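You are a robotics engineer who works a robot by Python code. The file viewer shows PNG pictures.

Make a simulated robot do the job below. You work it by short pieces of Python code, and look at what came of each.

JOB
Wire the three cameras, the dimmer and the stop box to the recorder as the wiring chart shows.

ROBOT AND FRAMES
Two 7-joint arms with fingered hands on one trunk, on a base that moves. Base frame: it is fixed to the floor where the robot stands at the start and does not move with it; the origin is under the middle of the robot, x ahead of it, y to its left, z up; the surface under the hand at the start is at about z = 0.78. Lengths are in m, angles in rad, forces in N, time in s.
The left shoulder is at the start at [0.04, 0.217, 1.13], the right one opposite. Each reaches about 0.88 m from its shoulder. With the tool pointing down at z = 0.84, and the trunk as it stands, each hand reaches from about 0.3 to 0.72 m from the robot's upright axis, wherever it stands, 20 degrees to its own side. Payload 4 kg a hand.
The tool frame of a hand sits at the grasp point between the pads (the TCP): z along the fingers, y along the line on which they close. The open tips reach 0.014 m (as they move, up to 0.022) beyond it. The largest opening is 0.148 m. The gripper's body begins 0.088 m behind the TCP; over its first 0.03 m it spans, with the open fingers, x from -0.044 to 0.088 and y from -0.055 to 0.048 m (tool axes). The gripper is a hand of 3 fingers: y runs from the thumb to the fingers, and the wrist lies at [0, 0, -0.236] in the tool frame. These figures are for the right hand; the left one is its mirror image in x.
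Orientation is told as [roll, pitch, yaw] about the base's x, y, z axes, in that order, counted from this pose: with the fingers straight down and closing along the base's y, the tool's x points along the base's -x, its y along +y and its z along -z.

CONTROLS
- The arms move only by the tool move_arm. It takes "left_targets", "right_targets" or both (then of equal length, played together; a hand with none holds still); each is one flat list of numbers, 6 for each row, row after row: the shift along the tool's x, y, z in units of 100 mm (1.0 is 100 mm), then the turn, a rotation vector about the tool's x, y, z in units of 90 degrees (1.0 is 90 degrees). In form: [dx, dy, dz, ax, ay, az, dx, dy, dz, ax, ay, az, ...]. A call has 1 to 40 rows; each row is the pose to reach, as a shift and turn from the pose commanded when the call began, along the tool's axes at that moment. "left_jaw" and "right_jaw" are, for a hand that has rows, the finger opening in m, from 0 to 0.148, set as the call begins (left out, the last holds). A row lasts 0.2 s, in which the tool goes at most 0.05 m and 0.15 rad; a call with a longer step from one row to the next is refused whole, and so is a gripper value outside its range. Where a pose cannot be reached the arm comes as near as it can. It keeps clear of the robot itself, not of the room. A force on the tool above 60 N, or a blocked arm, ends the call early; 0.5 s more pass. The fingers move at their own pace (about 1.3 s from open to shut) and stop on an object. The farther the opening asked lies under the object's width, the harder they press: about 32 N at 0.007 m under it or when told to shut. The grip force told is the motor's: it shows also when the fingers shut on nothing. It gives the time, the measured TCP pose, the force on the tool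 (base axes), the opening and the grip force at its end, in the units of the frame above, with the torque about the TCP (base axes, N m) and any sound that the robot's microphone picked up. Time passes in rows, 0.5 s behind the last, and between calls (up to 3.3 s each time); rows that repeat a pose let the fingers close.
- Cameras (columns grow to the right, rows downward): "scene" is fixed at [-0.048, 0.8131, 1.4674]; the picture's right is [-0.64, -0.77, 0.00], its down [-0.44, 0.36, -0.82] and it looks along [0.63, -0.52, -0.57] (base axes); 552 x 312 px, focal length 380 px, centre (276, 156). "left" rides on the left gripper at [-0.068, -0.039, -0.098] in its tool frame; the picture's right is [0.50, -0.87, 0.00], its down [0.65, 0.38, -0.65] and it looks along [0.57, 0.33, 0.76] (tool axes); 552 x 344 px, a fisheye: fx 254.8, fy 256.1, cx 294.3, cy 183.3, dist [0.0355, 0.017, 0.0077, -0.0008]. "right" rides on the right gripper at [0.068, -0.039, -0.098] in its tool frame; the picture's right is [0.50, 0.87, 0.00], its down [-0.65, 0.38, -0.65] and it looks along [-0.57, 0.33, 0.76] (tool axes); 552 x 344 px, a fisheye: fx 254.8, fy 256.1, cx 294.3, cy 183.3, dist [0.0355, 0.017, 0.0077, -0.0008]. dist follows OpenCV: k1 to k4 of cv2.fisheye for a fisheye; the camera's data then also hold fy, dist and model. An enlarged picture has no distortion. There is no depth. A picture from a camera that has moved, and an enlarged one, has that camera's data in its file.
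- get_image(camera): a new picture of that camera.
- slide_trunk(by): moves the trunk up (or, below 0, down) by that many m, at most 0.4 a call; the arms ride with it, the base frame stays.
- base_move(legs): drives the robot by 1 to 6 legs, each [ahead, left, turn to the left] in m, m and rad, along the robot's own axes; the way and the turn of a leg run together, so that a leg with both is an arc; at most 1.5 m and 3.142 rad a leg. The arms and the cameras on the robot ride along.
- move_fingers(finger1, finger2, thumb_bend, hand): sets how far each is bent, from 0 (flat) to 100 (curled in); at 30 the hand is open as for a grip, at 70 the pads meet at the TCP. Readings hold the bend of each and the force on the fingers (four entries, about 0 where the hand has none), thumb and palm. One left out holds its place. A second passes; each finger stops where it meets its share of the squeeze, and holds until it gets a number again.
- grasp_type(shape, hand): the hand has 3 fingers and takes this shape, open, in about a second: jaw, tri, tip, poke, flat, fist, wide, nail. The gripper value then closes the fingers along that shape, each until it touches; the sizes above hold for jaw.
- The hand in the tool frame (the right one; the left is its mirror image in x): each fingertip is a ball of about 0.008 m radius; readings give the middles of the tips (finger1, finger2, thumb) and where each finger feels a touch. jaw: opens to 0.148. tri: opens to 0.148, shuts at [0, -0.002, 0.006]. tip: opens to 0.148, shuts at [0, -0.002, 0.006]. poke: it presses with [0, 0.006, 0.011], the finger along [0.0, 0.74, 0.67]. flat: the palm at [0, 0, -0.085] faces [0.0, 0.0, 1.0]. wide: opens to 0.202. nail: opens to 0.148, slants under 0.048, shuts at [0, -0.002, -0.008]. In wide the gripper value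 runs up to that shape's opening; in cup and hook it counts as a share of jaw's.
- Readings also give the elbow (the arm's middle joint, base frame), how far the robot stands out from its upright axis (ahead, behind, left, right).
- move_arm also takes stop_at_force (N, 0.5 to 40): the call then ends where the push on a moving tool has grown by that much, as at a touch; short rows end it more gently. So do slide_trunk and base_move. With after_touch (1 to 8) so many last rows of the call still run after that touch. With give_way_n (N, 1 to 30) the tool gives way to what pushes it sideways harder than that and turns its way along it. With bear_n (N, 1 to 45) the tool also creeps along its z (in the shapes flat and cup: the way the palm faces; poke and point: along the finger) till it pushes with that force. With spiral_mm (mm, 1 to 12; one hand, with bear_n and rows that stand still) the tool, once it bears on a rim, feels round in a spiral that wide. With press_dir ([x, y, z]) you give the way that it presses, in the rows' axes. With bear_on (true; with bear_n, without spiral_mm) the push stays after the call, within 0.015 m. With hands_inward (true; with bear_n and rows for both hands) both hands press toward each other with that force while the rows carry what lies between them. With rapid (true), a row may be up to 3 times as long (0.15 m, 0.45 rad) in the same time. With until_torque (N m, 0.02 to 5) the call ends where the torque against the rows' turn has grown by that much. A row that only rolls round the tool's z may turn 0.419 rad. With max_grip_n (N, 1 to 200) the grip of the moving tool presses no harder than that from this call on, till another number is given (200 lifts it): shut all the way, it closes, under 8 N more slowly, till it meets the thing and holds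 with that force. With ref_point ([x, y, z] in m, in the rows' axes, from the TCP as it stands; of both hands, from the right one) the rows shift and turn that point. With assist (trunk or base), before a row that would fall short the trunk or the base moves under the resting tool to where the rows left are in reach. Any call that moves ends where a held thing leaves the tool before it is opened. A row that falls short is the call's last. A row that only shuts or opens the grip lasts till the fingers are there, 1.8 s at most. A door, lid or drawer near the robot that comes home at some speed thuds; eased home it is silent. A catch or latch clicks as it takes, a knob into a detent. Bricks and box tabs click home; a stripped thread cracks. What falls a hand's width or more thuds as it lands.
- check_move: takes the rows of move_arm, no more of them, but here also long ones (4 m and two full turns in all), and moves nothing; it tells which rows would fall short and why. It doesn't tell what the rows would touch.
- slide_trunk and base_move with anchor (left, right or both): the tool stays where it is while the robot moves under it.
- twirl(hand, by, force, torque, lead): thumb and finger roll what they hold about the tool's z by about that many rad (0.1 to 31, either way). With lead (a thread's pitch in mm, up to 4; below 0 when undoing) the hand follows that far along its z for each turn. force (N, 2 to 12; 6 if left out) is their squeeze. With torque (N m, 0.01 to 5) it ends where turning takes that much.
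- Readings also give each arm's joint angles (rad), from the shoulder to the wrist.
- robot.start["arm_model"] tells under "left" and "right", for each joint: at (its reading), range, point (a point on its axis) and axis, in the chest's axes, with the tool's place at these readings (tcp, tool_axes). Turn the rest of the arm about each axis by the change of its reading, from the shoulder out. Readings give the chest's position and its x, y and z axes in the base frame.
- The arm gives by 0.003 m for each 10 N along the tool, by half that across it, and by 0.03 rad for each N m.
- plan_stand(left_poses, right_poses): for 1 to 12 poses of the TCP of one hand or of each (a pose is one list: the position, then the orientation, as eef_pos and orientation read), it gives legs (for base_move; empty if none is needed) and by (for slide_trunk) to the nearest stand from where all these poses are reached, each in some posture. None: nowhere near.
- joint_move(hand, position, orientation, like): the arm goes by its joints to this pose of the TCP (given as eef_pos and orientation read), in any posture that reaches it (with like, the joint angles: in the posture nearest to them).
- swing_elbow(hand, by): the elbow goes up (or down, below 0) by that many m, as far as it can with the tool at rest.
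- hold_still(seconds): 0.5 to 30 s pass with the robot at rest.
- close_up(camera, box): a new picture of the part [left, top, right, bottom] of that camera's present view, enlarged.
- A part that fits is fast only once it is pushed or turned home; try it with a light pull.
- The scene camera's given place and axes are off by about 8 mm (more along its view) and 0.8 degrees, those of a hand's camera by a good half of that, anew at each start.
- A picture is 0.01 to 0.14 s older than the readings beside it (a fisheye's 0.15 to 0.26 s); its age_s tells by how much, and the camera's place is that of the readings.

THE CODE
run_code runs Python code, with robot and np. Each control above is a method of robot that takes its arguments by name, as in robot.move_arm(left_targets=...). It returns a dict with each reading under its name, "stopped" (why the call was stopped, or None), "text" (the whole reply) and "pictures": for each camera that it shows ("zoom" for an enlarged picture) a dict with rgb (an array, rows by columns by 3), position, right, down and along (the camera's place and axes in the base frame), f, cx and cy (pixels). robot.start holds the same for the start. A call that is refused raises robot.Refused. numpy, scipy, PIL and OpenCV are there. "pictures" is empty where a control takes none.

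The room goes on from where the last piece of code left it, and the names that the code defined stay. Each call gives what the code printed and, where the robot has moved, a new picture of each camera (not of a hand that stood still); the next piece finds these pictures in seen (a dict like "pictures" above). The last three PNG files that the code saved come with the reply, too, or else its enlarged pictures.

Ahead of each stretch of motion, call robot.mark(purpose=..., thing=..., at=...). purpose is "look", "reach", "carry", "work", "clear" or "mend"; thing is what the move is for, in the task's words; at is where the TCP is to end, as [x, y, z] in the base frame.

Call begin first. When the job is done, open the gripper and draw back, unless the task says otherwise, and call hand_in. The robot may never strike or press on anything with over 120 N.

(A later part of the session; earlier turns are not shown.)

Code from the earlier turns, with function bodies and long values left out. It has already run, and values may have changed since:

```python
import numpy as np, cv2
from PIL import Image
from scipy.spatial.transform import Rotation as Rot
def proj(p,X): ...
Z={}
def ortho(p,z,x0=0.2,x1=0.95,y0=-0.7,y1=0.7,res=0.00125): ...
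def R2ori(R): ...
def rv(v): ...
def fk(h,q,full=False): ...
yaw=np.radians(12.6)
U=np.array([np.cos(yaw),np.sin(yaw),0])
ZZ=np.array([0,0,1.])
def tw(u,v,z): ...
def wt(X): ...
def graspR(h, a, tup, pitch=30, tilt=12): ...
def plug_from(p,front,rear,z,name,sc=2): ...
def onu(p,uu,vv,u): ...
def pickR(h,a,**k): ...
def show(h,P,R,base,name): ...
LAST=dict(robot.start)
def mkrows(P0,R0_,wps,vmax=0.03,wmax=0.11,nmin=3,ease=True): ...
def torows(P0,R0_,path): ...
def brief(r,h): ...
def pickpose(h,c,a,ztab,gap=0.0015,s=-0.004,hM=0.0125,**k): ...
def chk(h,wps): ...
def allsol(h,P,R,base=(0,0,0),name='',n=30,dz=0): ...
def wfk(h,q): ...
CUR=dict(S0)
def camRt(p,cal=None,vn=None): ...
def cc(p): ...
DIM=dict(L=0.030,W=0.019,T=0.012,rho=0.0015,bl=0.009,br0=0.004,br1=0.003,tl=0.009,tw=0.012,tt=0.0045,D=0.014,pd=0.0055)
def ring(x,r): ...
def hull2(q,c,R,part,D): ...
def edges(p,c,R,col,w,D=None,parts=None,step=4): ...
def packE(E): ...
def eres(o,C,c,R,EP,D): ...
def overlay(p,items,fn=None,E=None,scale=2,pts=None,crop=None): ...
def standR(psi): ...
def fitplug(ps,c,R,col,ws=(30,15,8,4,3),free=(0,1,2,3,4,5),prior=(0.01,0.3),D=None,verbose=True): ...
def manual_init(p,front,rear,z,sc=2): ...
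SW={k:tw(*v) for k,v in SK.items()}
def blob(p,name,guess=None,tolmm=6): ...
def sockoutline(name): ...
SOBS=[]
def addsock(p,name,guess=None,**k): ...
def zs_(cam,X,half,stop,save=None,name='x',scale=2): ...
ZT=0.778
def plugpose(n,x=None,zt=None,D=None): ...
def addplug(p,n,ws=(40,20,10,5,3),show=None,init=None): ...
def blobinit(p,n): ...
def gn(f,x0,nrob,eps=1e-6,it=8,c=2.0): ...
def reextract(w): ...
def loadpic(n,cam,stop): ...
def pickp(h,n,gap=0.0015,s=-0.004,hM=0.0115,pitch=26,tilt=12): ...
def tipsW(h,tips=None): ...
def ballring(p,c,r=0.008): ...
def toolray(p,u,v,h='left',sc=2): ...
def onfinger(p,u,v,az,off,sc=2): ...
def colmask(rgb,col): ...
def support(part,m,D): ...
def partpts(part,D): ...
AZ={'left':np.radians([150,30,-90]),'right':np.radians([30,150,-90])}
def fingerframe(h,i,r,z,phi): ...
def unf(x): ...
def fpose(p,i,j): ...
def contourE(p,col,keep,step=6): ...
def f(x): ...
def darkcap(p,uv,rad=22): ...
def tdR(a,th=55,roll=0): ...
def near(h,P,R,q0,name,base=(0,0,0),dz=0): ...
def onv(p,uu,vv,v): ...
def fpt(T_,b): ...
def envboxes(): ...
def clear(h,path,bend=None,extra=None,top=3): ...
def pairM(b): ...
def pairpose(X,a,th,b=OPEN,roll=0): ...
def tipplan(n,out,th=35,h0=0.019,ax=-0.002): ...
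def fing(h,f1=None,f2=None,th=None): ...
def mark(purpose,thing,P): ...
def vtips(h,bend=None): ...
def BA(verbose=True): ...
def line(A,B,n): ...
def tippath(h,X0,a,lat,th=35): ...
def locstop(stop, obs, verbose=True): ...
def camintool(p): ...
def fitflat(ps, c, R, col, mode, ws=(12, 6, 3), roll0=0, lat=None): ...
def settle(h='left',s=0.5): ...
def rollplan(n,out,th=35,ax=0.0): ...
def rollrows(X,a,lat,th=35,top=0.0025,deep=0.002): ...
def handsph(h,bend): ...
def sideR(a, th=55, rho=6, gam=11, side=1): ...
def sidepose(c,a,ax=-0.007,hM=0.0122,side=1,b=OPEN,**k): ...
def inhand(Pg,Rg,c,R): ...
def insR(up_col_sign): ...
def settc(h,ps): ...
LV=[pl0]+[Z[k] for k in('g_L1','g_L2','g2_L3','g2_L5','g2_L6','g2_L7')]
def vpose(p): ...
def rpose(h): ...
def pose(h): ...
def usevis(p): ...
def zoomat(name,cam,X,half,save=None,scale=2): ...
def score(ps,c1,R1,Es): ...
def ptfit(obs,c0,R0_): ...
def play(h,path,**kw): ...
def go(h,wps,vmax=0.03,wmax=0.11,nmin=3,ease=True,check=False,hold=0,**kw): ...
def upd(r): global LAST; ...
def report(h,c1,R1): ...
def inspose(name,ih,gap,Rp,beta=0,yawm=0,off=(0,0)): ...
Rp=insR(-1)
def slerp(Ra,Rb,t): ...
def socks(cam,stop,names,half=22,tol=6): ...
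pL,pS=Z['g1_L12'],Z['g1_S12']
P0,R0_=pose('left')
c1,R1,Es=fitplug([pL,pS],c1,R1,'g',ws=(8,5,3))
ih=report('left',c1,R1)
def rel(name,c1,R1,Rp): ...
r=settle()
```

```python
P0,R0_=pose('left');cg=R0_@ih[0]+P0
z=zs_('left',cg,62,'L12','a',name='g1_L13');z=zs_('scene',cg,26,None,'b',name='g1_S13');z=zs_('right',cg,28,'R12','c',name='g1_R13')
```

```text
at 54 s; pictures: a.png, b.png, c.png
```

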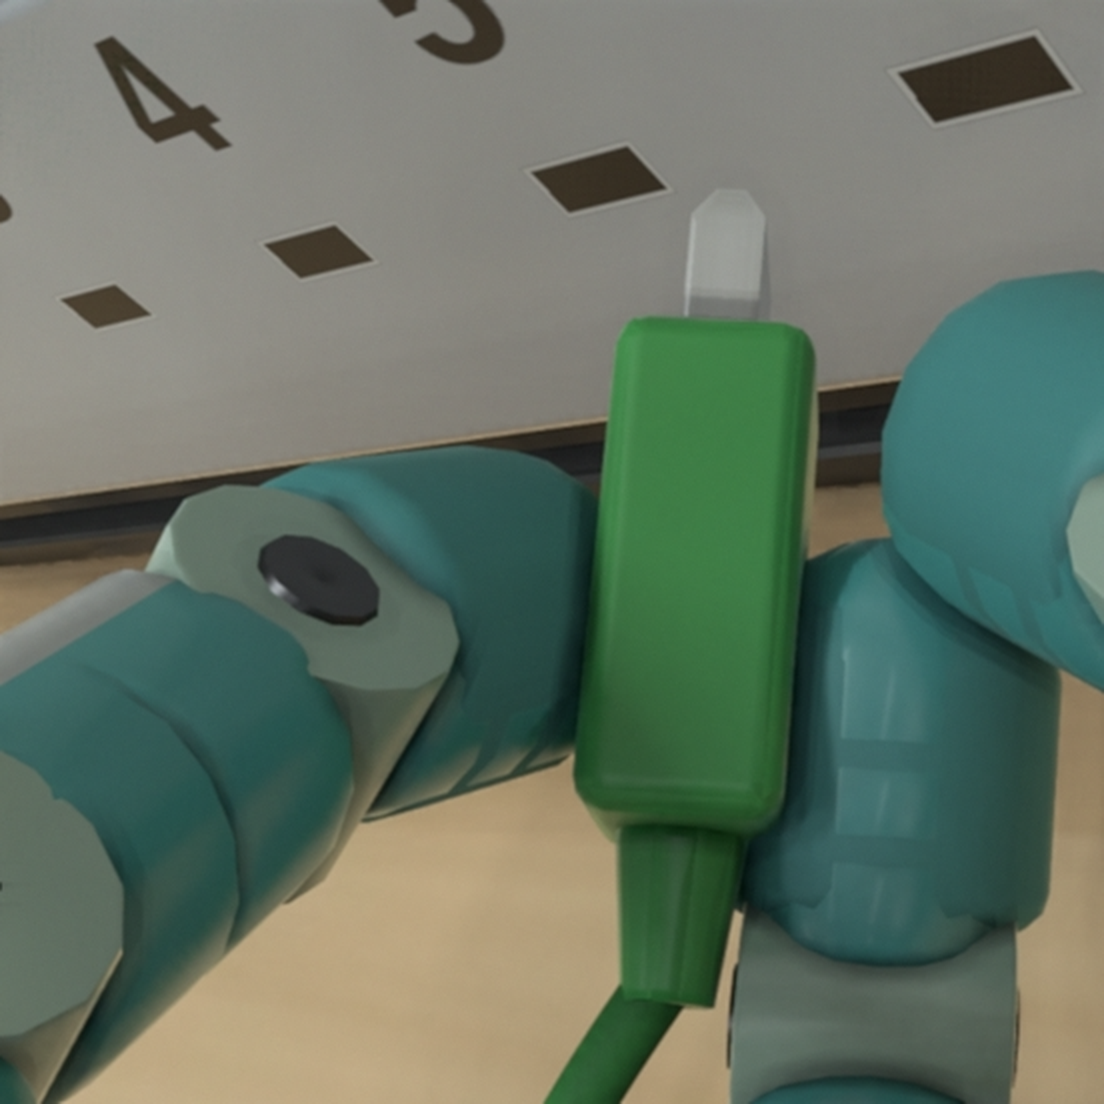

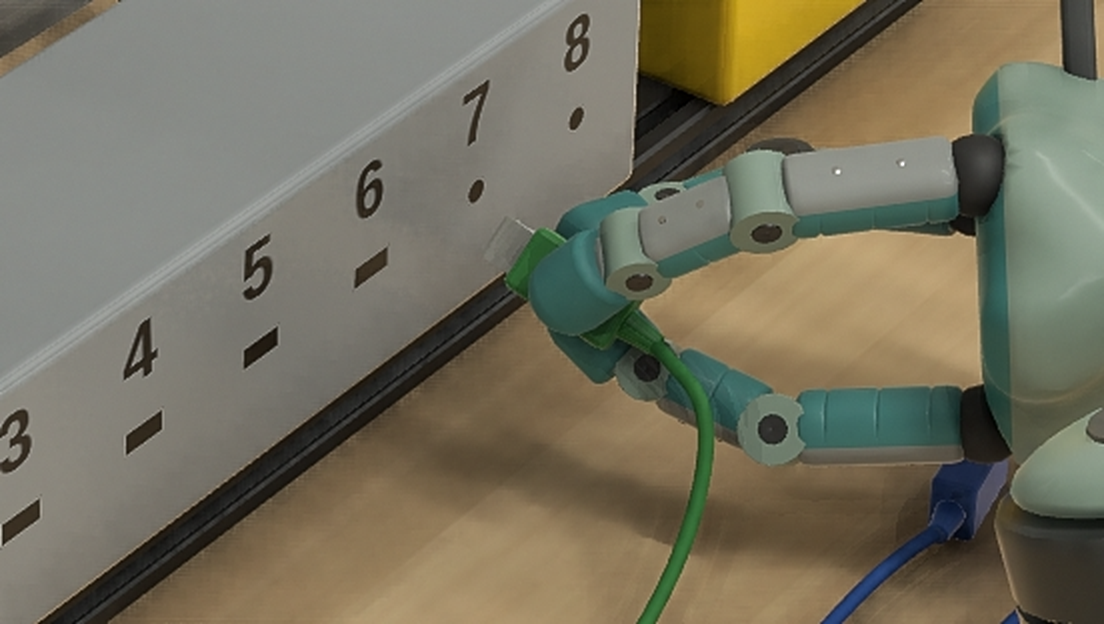

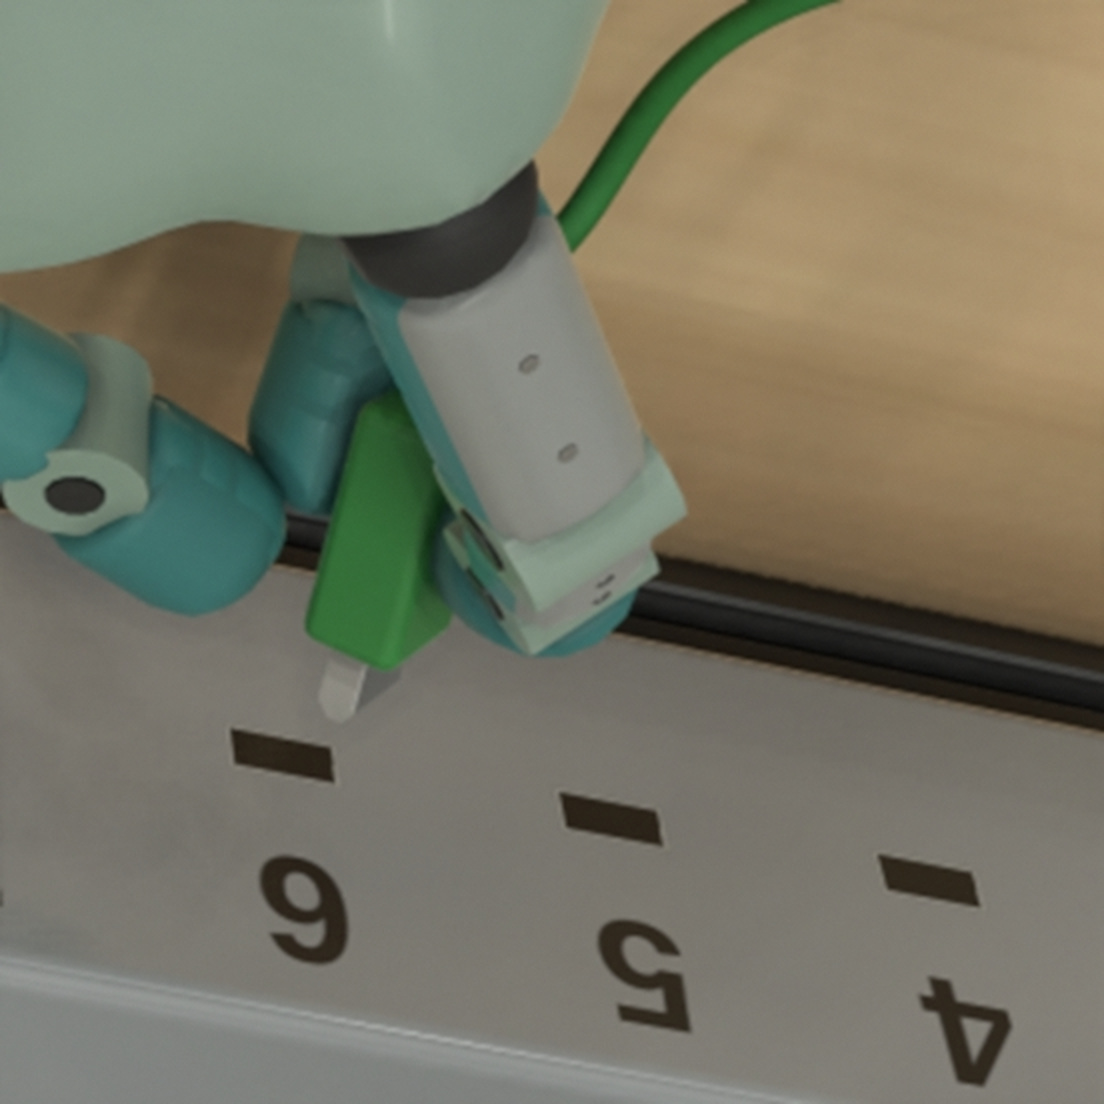

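```python
pL,pS,pR=Z['g1_L13'],Z['g1_S13'],Z['g1_R13'];usevis(pL)
c1,R1=ptfit([(pL,(-25.1,0,0),(668,995)),(pL,(-14.4,7.9,-5.4),(584,790)),(pL,(-14.4,7.9,5.4),(775,800)),(pL,(14.4,7.9,-5.4),(628,327)),(pL,(14.4,7.9,5.4),(806,335)),(pL,(24,5,0),(732,190)),
  (pS,(-25.1,0,0),(660,343)),(pS,(14.4,7.9,-5.4),(540,232)),(pS,(14.4,-7.9,-5.4),(509,282)),(pR,(14.4,7.9,-5.4),(385,664)),(pR,(14.4,7.9,5.4),(311,632)),(pR,(24,5,0),(337,718))],cg,rv(U*-1.0)@Rp)
c1,R1,Es=fitplug([pL,pS,pR],c1,R1,'g',ws=(8,5,3))
ih=report('left',c1,R1);rel(6,c1,R1,Rp)
overlay(pL,[(c1,R1,'g')],'a',Es[0]);_=overlay(pR,[(c1,R1,'g')],'b',Es[2])
Image.fromarray(ortho(cc(dict(CUR['scene'],cam='scene')),0.782)).save('c.png')
```

```text
visual-read tcp mm [-1.2 -2.2 -0.1] [ 0.14 -0.13 -0.12]
  ptfit res 3.24
  fit n [193, 36, 60] med px 0.45 sd(mm,deg) [0.04 0.09 0.02 0.22 0.05 0.41]
in hand mm [0.2 2.9 9.9] axis [-0.462 -0.353  0.814] thick [ 0.522 -0.85  -0.073]
touch in plug [array([-4.7, -0.9, -6.4]), array([-7.1, -1.5,  7.6]), None]
tip - socket (u,v,z) mm [-32.62  -5.43  19.47]  roll/pitch/yaw deg [-48.  -20.3  -1.4]
at 54 s; pictures: a.png, b.png, c.png
```

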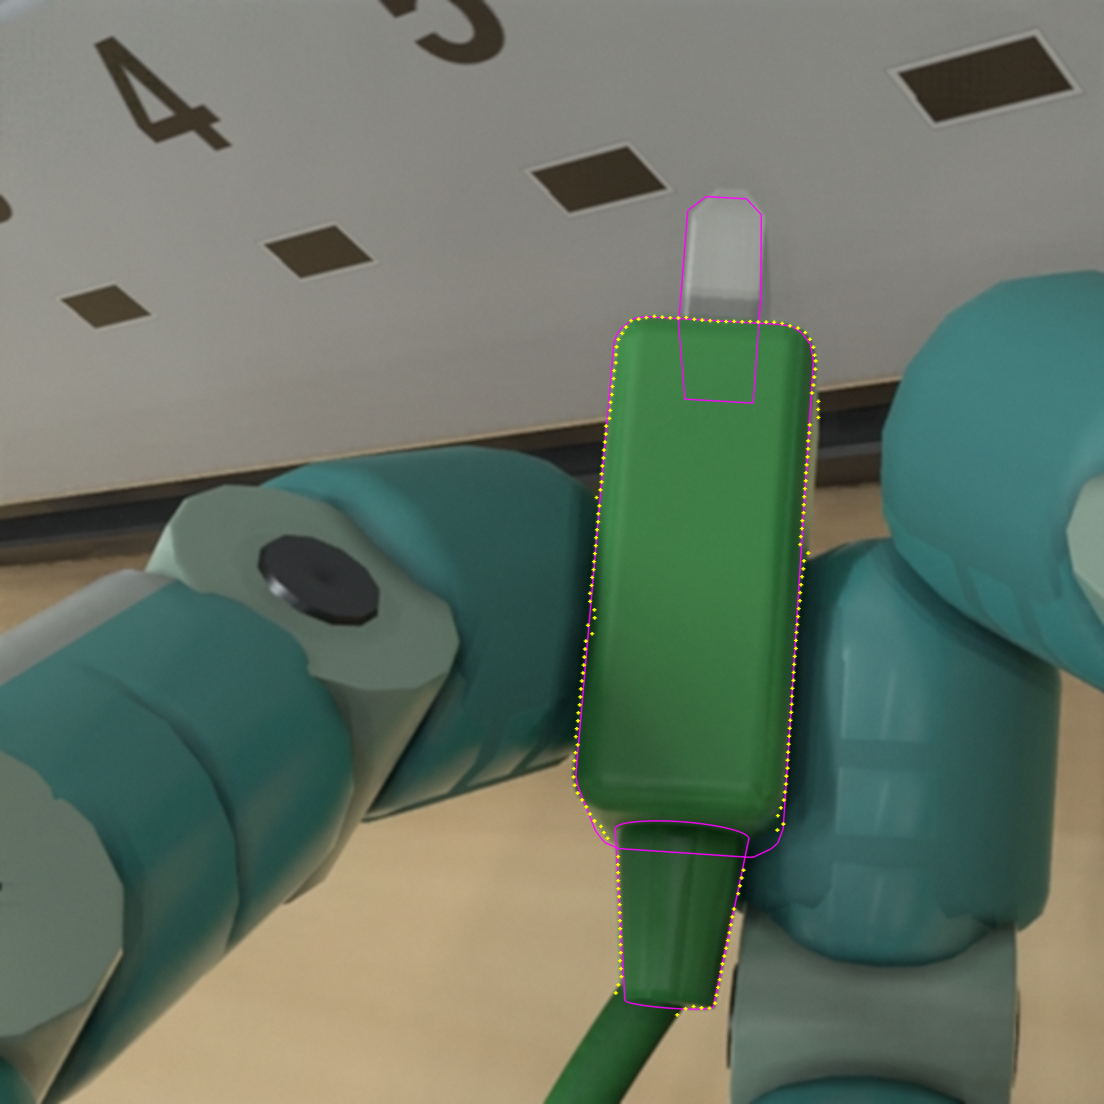

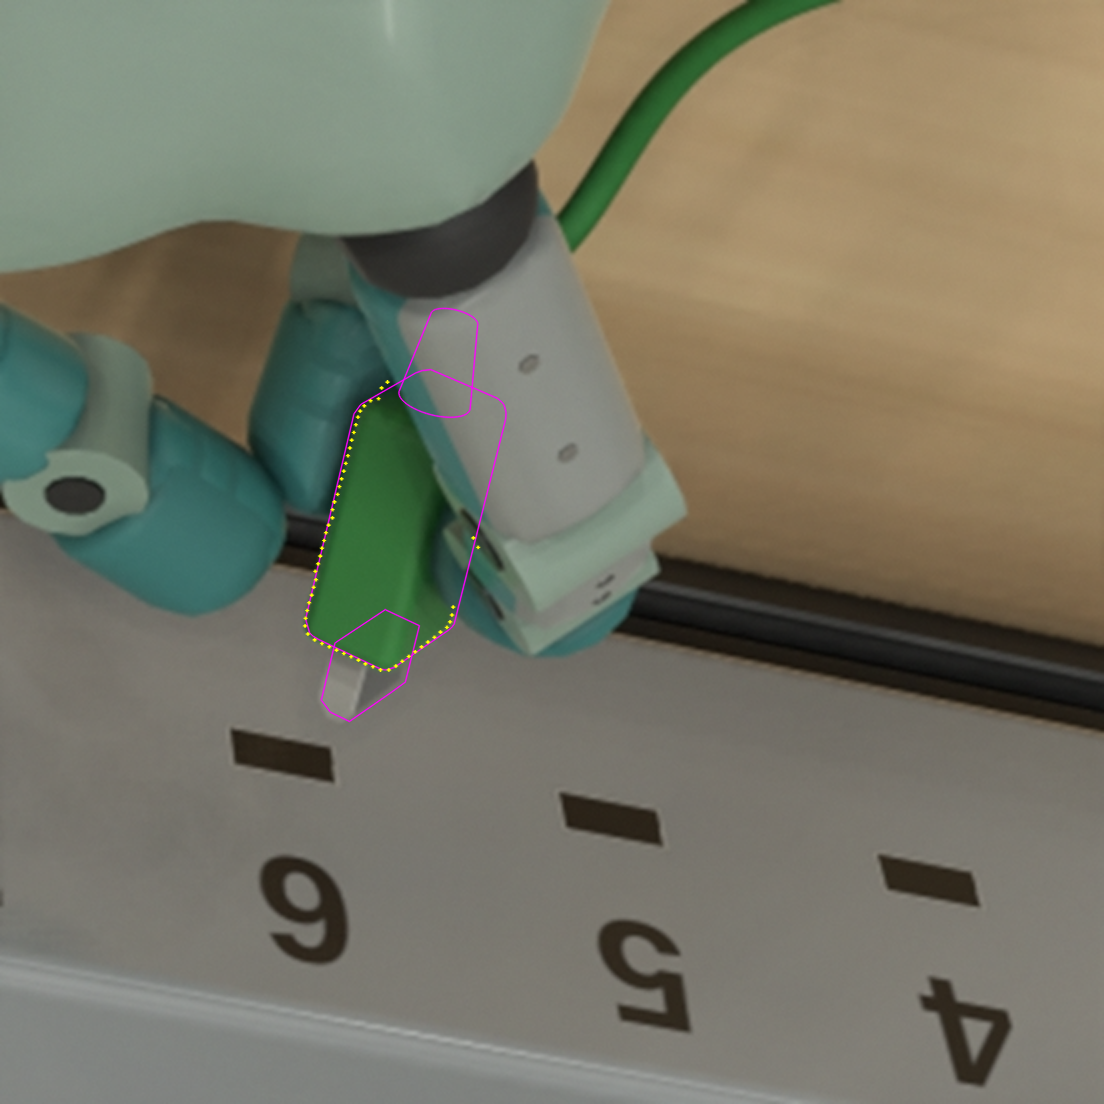

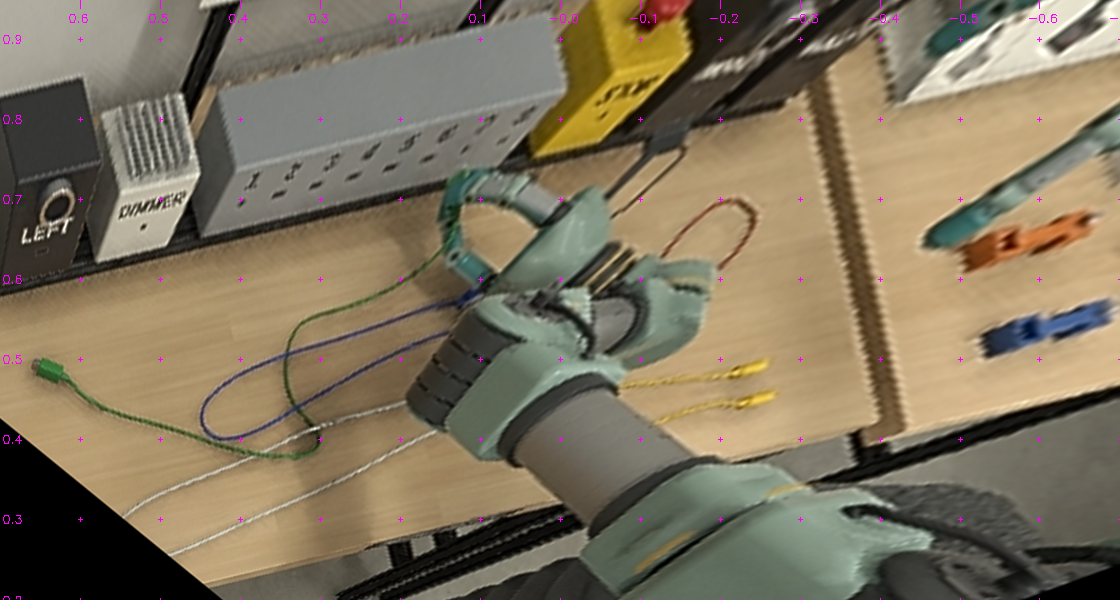

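```python
DIM['tl']=0.0094;DIM['ch']=0.002
_hs2=handsph
def handsph(h,bend,tips=None):
    S=_hs2(h,bend)
    if tips is None: return S
    out=[]
    for n,c_,r in S:
        if n[:2] in('f1','f2','th') :
            i=['f1','f2','th'].index(n[:2]);et=np.cross(ZZ,[np.cos(AZ[h][i]),np.sin(AZ[h][i]),0]);c_=c_+et*(np.array(tips[i])@et)*max(0,(c_[2]+0.088)/0.094)
        out.append((n,c_,r))
    return out
def lowest(h,P_,R_,bend,tips=None,n=4): print('   over table mm',sorted([(round(float((R_@c_+P_)[2]-r-ZT)*1000,1),nm) for nm,c_,r in handsph(h,bend,tips)])[:n])
def layp(ih,cuv,head,nose,roll=0):
    Rs=standR(yaw+np.radians(head));Rs=Rs@rv([0,0,-np.radians(nose)])@rv([np.radians(roll),0,0])
    low=max(support('box',(Rs.T@-ZZ)[None],DIM)[0],(partpts('tongue',DIM)@(Rs.T@-ZZ)).max())
    cw=tw(cuv[0],cuv[1],ZT+low);Rt=Rs@ih[1].T;return cw-Rt@ih[0],Rt
for nose in(10,15,20):
  for roll in(0,15):
    Pl,Rl=layp(ih,(0.668,0.07),8,nose,roll);print(nose,roll,wt(Rl[:,2]).round(2),np.degrees(np.linalg.norm(Rot.from_matrix(pose('left')[1].T@Rl).as_rotvec())).round(0),end='');lowest('left',Pl,Rl,[68,71,64],LAST['left_fingertips'])
```

```text
10 0 [ 0.68  0.17 -0.71] 49.0   over table mm [(-5.1, 'f2dist'), (-4.9, 'f2dip'), (-3.9, 'f2tip'), (0.8, 'f2mid')]
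10 15 [ 0.67  0.32 -0.67] 38.0   over table mm [(-7.2, 'f2dist'), (-6.9, 'f2dip'), (-6.0, 'f2tip'), (-1.2, 'f2mid')]
15 0 [ 0.62  0.16 -0.77] 52.0   over table mm [(-2.7, 'f2dist'), (-2.4, 'f2tip'), (-1.6, 'f2dip'), (3.2, 'f1tip')]
15 15 [ 0.61  0.31 -0.73] 42.0   over table mm [(-4.7, 'f2dist'), (-4.4, 'f2tip'), (-3.6, 'f2dip'), (3.5, 'f2mid')]
20 0 [ 0.55  0.15 -0.82] 55.0   over table mm [(-0.1, 'f2tip'), (0.4, 'f2dist'), (2.3, 'f2dip'), (5.1, 'f1tip')]
20 15 [ 0.54  0.3  -0.78] 46.0   over table mm [(-2.5, 'f2tip'), (-2.0, 'f2dist'), (0.0, 'f2dip'), (5.8, 'thtip')]
at 54 s; pictures: none, as the robot has not moved
```

```python
a=rv(ZZ*np.radians(5))@U;cl=tw(0.668,0.075,ZT+0.0085)
Pl,Rl=sidepose(cl,a,ax=-0.005,hM=0.019,b=66,th=58,rho=0,gam=0)
lowest('left',Pl,Rl,[68,71,64],LAST['left_fingertips'])
Rw=Rl@ih[1];cw=Rl@ih[0]+Pl;print('plug low',(cw[2]-max(support('box',(Rw.T@-ZZ)[None],DIM)[0],(partpts('tongue',DIM)@(Rw.T@-ZZ)).max())-ZT)*1000)
P0,R0_=pose('left')
path=go('left',[(P0*0.4+Pl*0.6+ZZ*0.022,slerp(R0_,Rl,0.7)),(Pl+ZZ*0.012,Rl),(Pl,Rl)],vmax=0.012,check=True);clear('left',path,[68,71,64])
mark('mend','green lead, first plug: set it down to grip anew',Pl)
r=play('left',path);print(r['left_touch'])
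```

```text
over table mm [(2.5, 'f1tip'), (3.7, 'f1dist'), (6.4, 'f1dip'), (12.9, 'f1mid')]
plug low 12.59032478331845
19 rows: every row is in reach
left fingertips at the last pose, as now bent (base frame): [[0.625, 0.231, 0.795], [0.637, 0.222, 0.813], [0.64, 0.232, 0.824]]
   clearance mm: [('table', np.float64(10.4), 'f1tip', 18), ('rail', np.float64(26.6), 'thtip', 18), ('rec', np.float64(30.6), 'thtip', 16)]
t 58.9 stopped None | uvz [0.6629 0.0752 0.8119] F(uvz) [ 0.3  0.1 -0.3] T [-0.03  0.01 -0.03] w 0.0174 gf 5.9
   q [0.904, 0.62, -1.257, 1.857, 0.595, -1.817, -1.098] elb [0.38  0.325 0.942] bend [68.0, 71.0, 64.0] ff [5.7, 5.8, 0.0, 0.0, 0.0, 0.0] tips [[-0.0032, 0.0138, 0.0073], [0.0087, -0.0056, 0.0066], [0.0001, -0.018, 0.0058]]
   > left joints allow a turn about the tool's z of: [2.793, -3.142]
   err mm(uvz) [ 0.8 -1.3  1.3] deg [ 0.   -0.17 -0.08] rows 19
[[-0.0002, 0.0107, 0.0072], [0.0087, -0.0002, 0.0041], None]
at 59 s; pictures: scene, left
```

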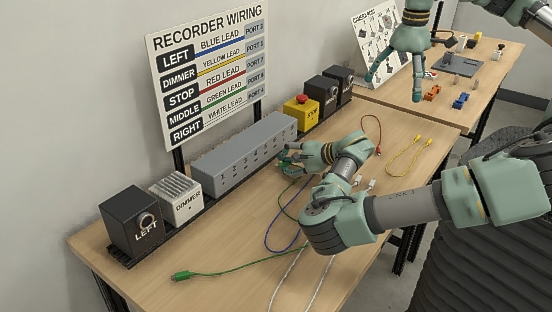

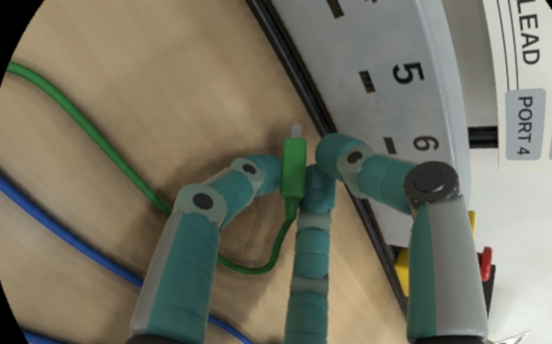

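```python
r=fing('left',66.7,66.7);print(r.get('left_touch'))
r=settle();print(r.get('left_touch'))
```

```text
t 60.3 stopped None | uvz [0.6624 0.076  0.8133] F(uvz) [ 0.5 -0.3  0.5] T [0.05 0.01 0.03] w 0.0193 gf 0.3
   q [0.906, 0.62, -1.257, 1.859, 0.595, -1.817, -1.098] elb [0.378 0.327 0.942] bend [66.0, 67.0, 64.0] ff [0.1, 0.3, 0.0, 0.0, 0.0, 0.0] tips [[-0.0068, 0.0147, 0.0083], [0.0153, -0.0013, 0.007], [0.0001, -0.018, 0.0058]]
None
t 60.9 stopped None | uvz [0.6627 0.0758 0.8136] F(uvz) [-0.9 -1.2  0.6] T [-0.01  0.01  0.01] w 0.0159 gf 0.8
   q [0.906, 0.62, -1.257, 1.859, 0.597, -1.817, -1.098] elb [0.378 0.327 0.942] bend [66.0, 67.0, 64.0] ff [0.0, 0.8, 0.0, 0.0, 0.0, 0.1] tips [[-0.0115, 0.01, 0.0068], [0.0132, 0.0041, 0.0059], [0.0008, -0.0194, 0.0062]]
[None, [0.016, 0.0113, 0.0115], None]
at 61 s; pictures: scene
```

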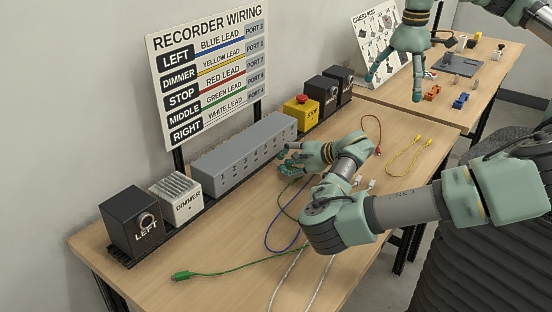

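```python
import inspect
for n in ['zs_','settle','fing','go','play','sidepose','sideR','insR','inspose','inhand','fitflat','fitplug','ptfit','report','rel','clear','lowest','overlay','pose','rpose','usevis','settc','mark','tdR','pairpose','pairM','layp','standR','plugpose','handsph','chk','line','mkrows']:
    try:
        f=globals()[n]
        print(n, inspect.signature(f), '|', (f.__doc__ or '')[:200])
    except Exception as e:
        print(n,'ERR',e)
for cam in ['scene','left','right']:
    r=robot.get_image(camera=cam)
    CUR[cam]=r['pictures'][cam]
print(r['text'][:1500])
```

```text
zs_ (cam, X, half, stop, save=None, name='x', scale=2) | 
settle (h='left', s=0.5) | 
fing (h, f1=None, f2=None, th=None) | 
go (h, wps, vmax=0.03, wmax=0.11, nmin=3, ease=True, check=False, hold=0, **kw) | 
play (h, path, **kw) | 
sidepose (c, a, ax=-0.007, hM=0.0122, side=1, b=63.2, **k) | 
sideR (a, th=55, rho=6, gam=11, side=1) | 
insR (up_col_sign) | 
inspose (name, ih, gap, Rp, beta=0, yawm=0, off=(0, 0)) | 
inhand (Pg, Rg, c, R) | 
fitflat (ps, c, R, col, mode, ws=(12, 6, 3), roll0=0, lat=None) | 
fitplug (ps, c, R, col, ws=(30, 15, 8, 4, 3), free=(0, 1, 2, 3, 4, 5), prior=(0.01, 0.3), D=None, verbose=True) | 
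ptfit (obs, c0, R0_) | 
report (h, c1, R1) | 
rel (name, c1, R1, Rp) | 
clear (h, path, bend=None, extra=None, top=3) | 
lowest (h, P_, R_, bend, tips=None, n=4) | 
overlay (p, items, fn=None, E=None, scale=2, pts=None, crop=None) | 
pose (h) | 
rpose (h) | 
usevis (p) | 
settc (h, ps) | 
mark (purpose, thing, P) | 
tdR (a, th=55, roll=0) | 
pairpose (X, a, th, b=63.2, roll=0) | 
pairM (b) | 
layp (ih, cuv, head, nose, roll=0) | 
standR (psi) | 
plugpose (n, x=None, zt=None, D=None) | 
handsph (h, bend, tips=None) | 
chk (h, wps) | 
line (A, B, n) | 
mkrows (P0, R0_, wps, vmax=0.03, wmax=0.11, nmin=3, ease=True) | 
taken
at 63 s; pictures: none, as the robot has not moved
```

```python
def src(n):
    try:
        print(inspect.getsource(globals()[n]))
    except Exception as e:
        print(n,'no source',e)
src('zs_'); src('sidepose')
X=tw(0.668,0.075,ZT+0.008)
zs_('left',X,70,'L13',save='a.png',name='l')
zs_('scene',X,30,'S',save='b.png',name='s')
zs_('right',X,35,'R13',save='c.png',name='r')
```

```text
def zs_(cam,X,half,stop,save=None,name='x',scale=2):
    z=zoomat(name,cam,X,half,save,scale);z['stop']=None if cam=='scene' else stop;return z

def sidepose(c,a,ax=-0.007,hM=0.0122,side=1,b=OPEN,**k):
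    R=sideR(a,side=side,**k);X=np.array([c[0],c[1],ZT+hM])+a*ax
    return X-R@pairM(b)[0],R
at 63 s; pictures: a.png.png, b.png.png, c.png.png
```

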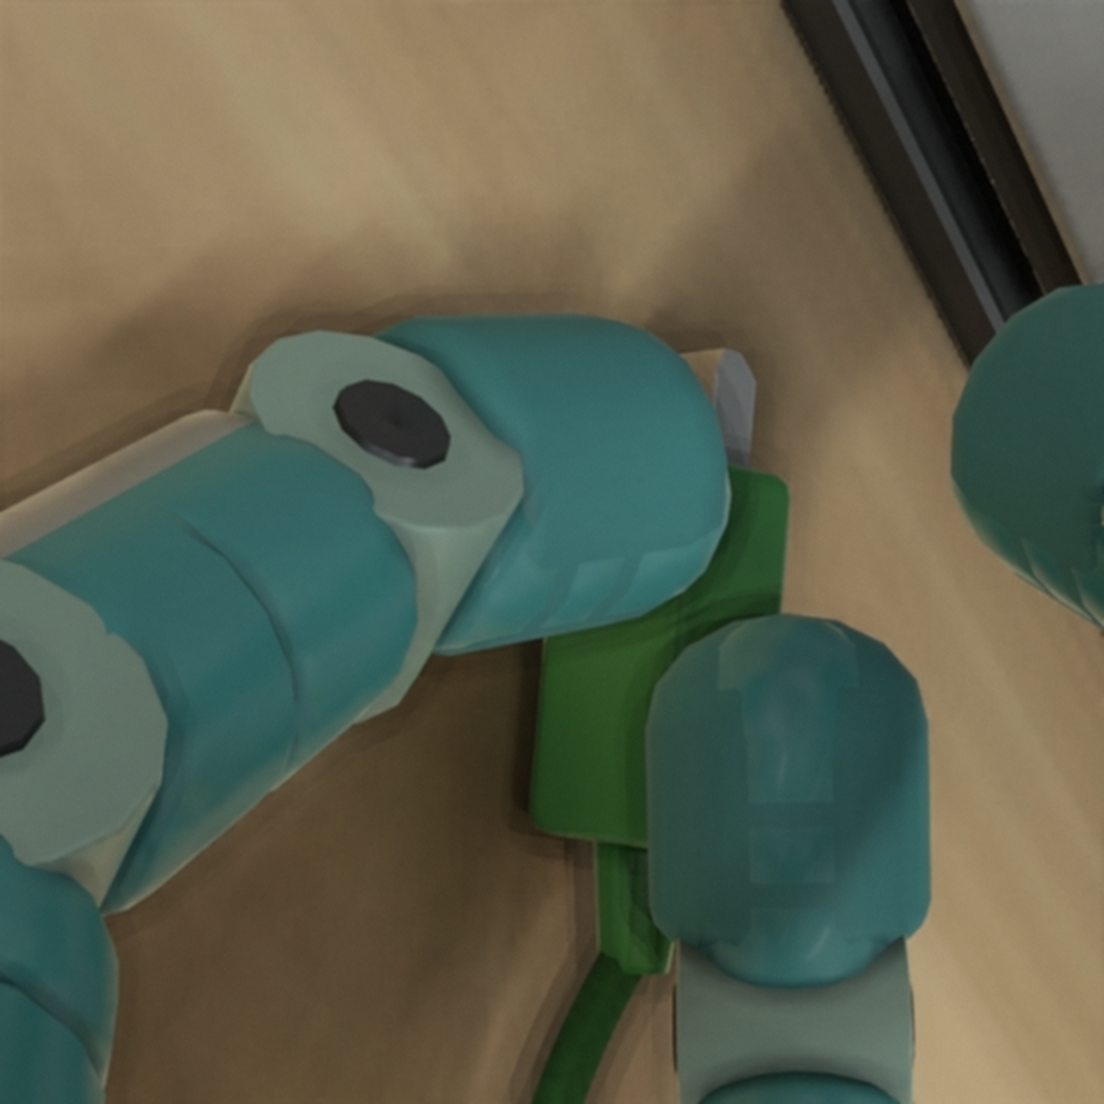

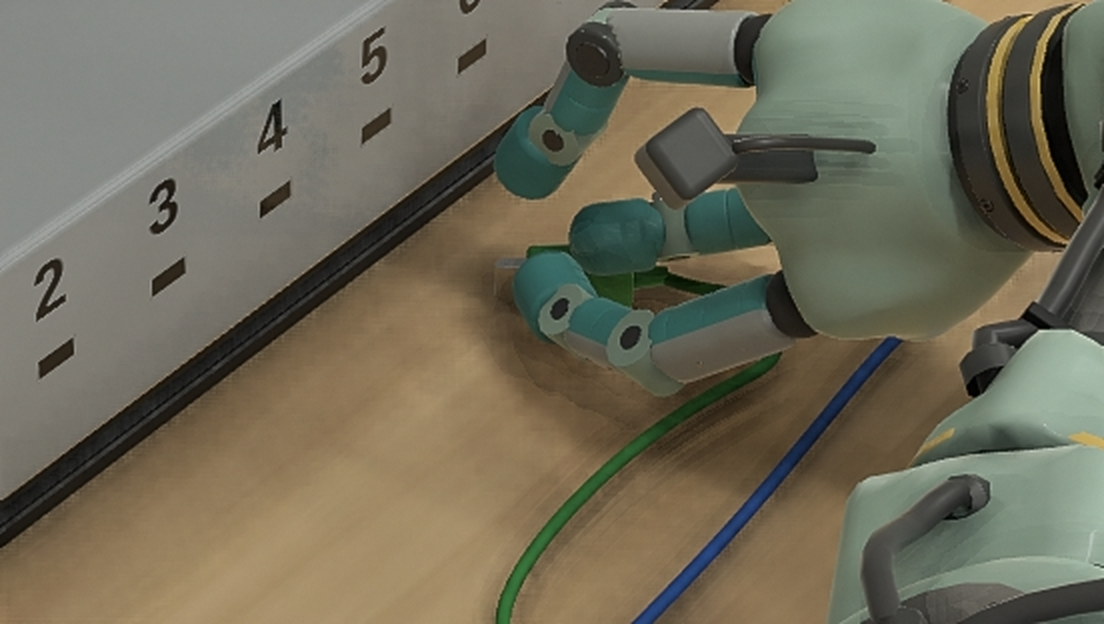

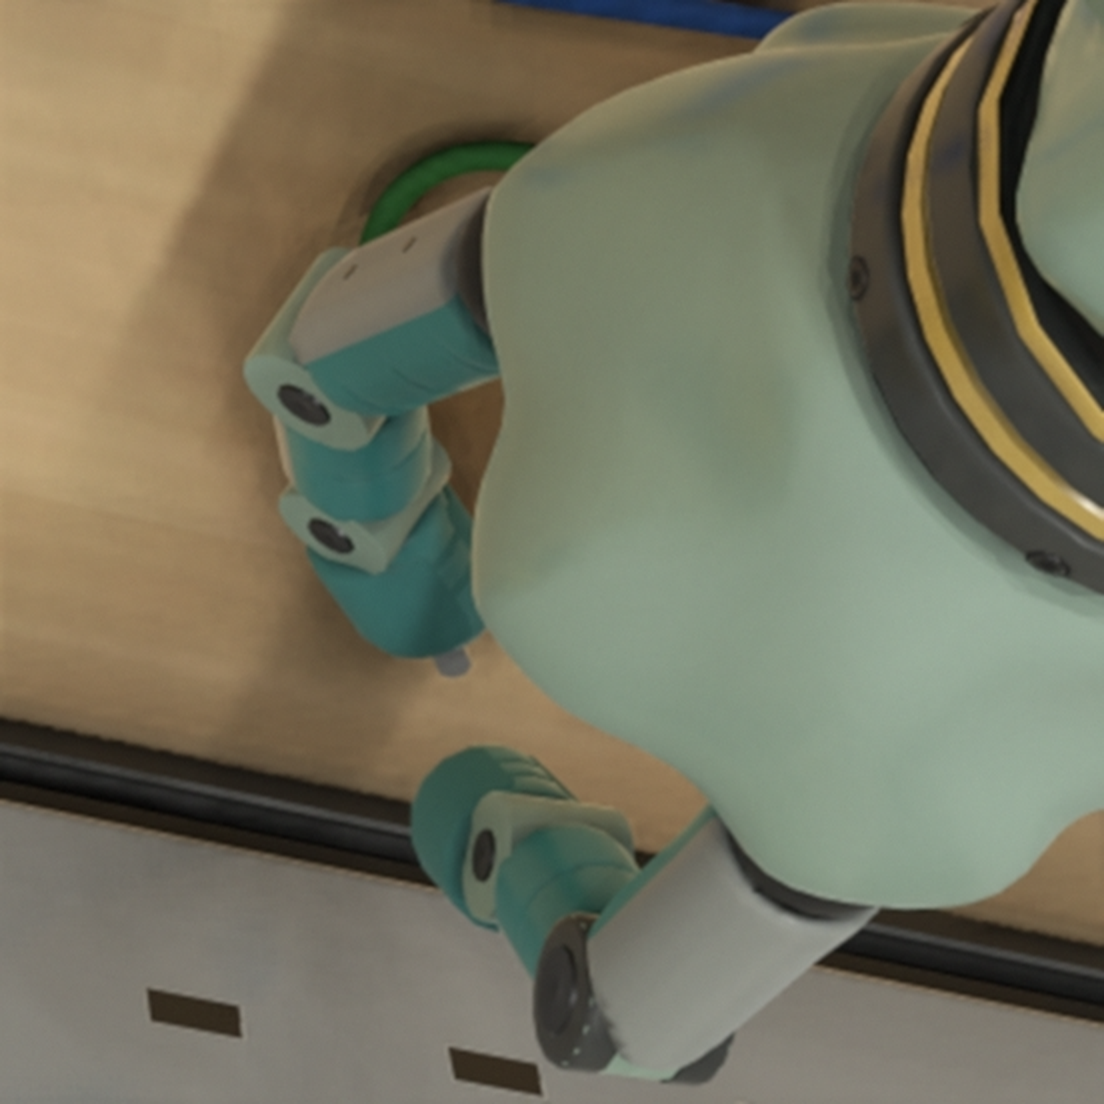

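```python
socks('left','L13',[4,5,6,7])
socks('right','R13',[3,4,5,6,7])
socks('scene',None,[],)
BA(False)
l=zs_('left',tw(0.668,0.075,ZT+0.008),70,'L13',name='l')
s=zs_('scene',tw(0.668,0.075,ZT+0.008),25,'S',name='s')
rr=zs_('right',tw(0.668,0.075,ZT+0.008),30,'R13',name='r')
c0=tw(0.668,0.075,ZT+0.0085);R0=standR(yaw+np.radians(5))
overlay(l,[(c0,R0,'g')],'a');overlay(s,[(c0,R0,'g')],'b')
print({k:LAST[k] for k in LAST if k.startswith('left')})
```

```text
s 5 [-26.1 -27.2]  s 6 [-22.6 -22.7]  s 7 None
  s 3 [1.9 0.4]  s 4 [2.  0.6]  s 5 [2.1 0.7]  s 6 [1.9 0.8]  s 7 [2.  1.2]

{'left_eef_pos': [0.6269, 0.2278, 0.8136], 'left_orientation': [-1.013, 0.002, 1.894], 'left_contact_force': [-0.6, -1.4, 0.6], 'left_torque': [-0.01, 0.01, 0.01], 'left_grip_width': 0.0159, 'left_gripper_force': 0.8, 'left_shape': 'fingers', 'left_bend': [66.0, 67.0, 64.0], 'left_finger forces': [0.0, 0.8, 0.0, 0.0, 0.0, 0.1], 'left_fingertips': [[-0.0115, 0.01, 0.0068], [0.0132, 0.0041, 0.0059], [0.0008, -0.0194, 0.0062]], 'left_joint angles': [0.906, 0.62, -1.257, 1.859, 0.597, -1.817, -1.098], 'left_elbow': [0.2919, 0.4059, 0.9423], "left joints allow a turn about the tool's z of": [2.793, -3.142], 'left_mean force': [0.19, 0.14, 0.0], 'left_touch': [None, [0.016, 0.0113, 0.0115], None]}
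at 63 s; pictures: a.png, b.png
```

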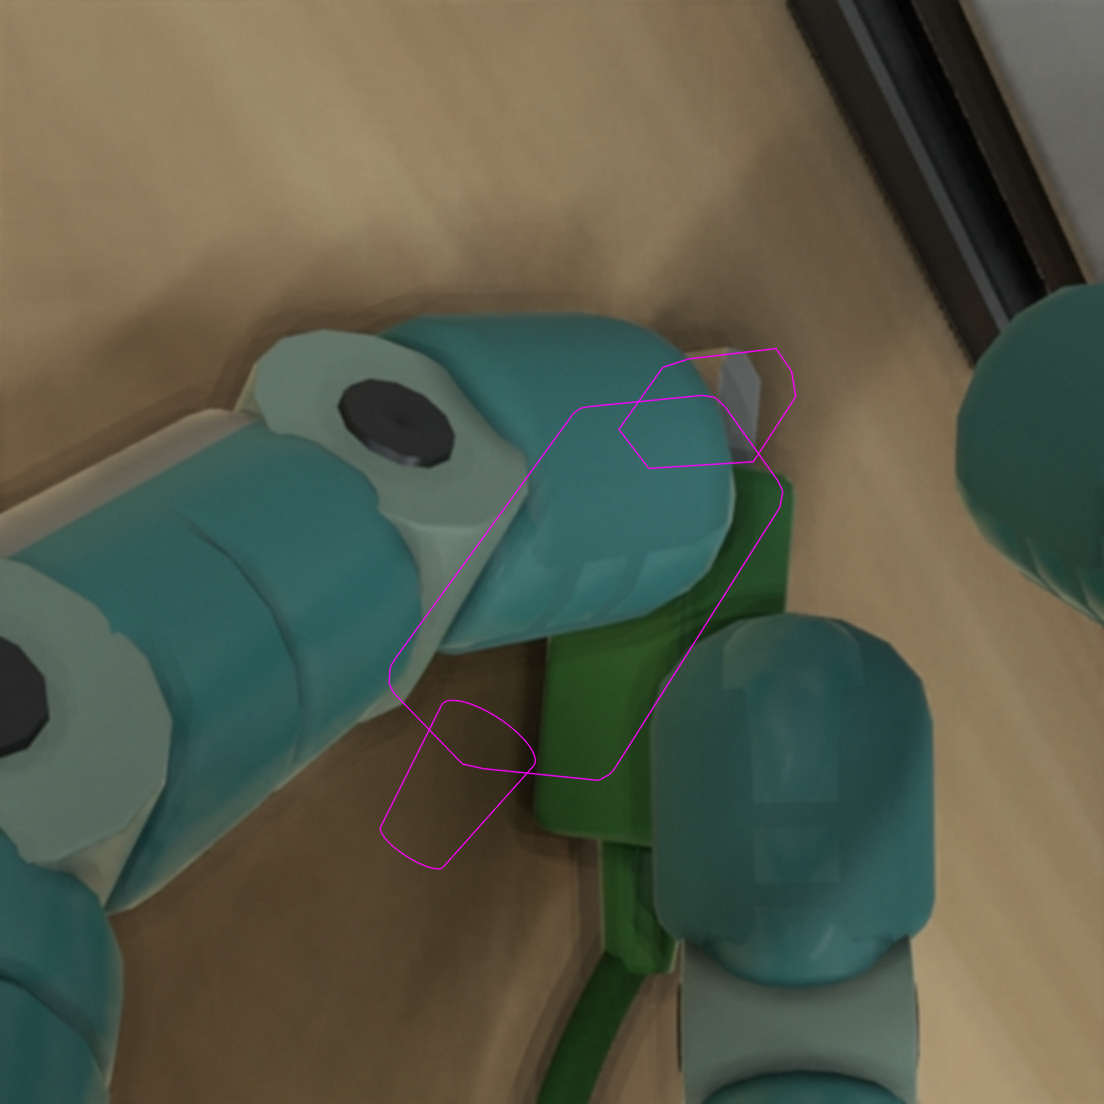

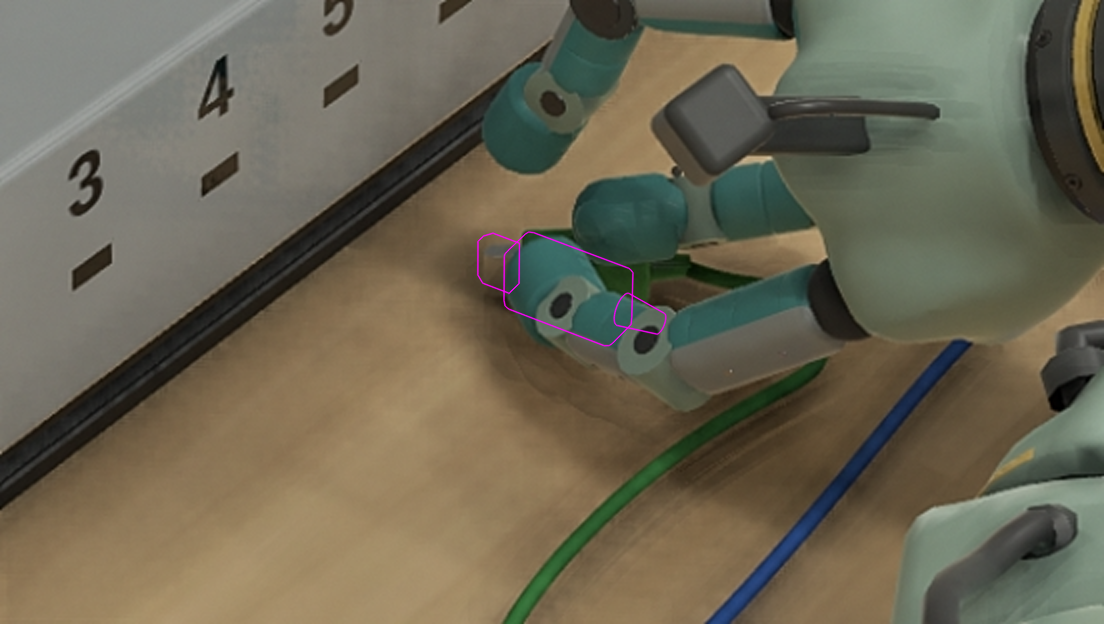

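```python
c0=tw(0.666,0.070,ZT+0.0085);R0=standR(yaw+np.radians(35))
c1,R1,Es=fitflat([l,s],c0,R0,'g','stand',ws=(30,15,8,4))
overlay(l,[(c1,R1,'g')],'a',Es[0]);overlay(s,[(c1,R1,'g')],'b',Es[1])
print([ (wt(t)).round(4) for t in tipsW('left')])
lowest('left',*pose('left'),LAST['left_bend'],LAST['left_fingertips'])
```

```text
flat fit uvz [0.6699 0.0655 0.7869] yaw 41.3 roll -7.3 dz -0.7 n [77, 50] med 0.60
[array([0.6603, 0.086 , 0.7983]), array([0.6648, 0.0616, 0.8038]), array([0.6764, 0.075 , 0.8236])]
   over table mm [(7.4, 'f1tip'), (8.6, 'f1dist'), (11.4, 'f1dip'), (12.6, 'f2tip')]
at 63 s; pictures: a.png, b.png
```

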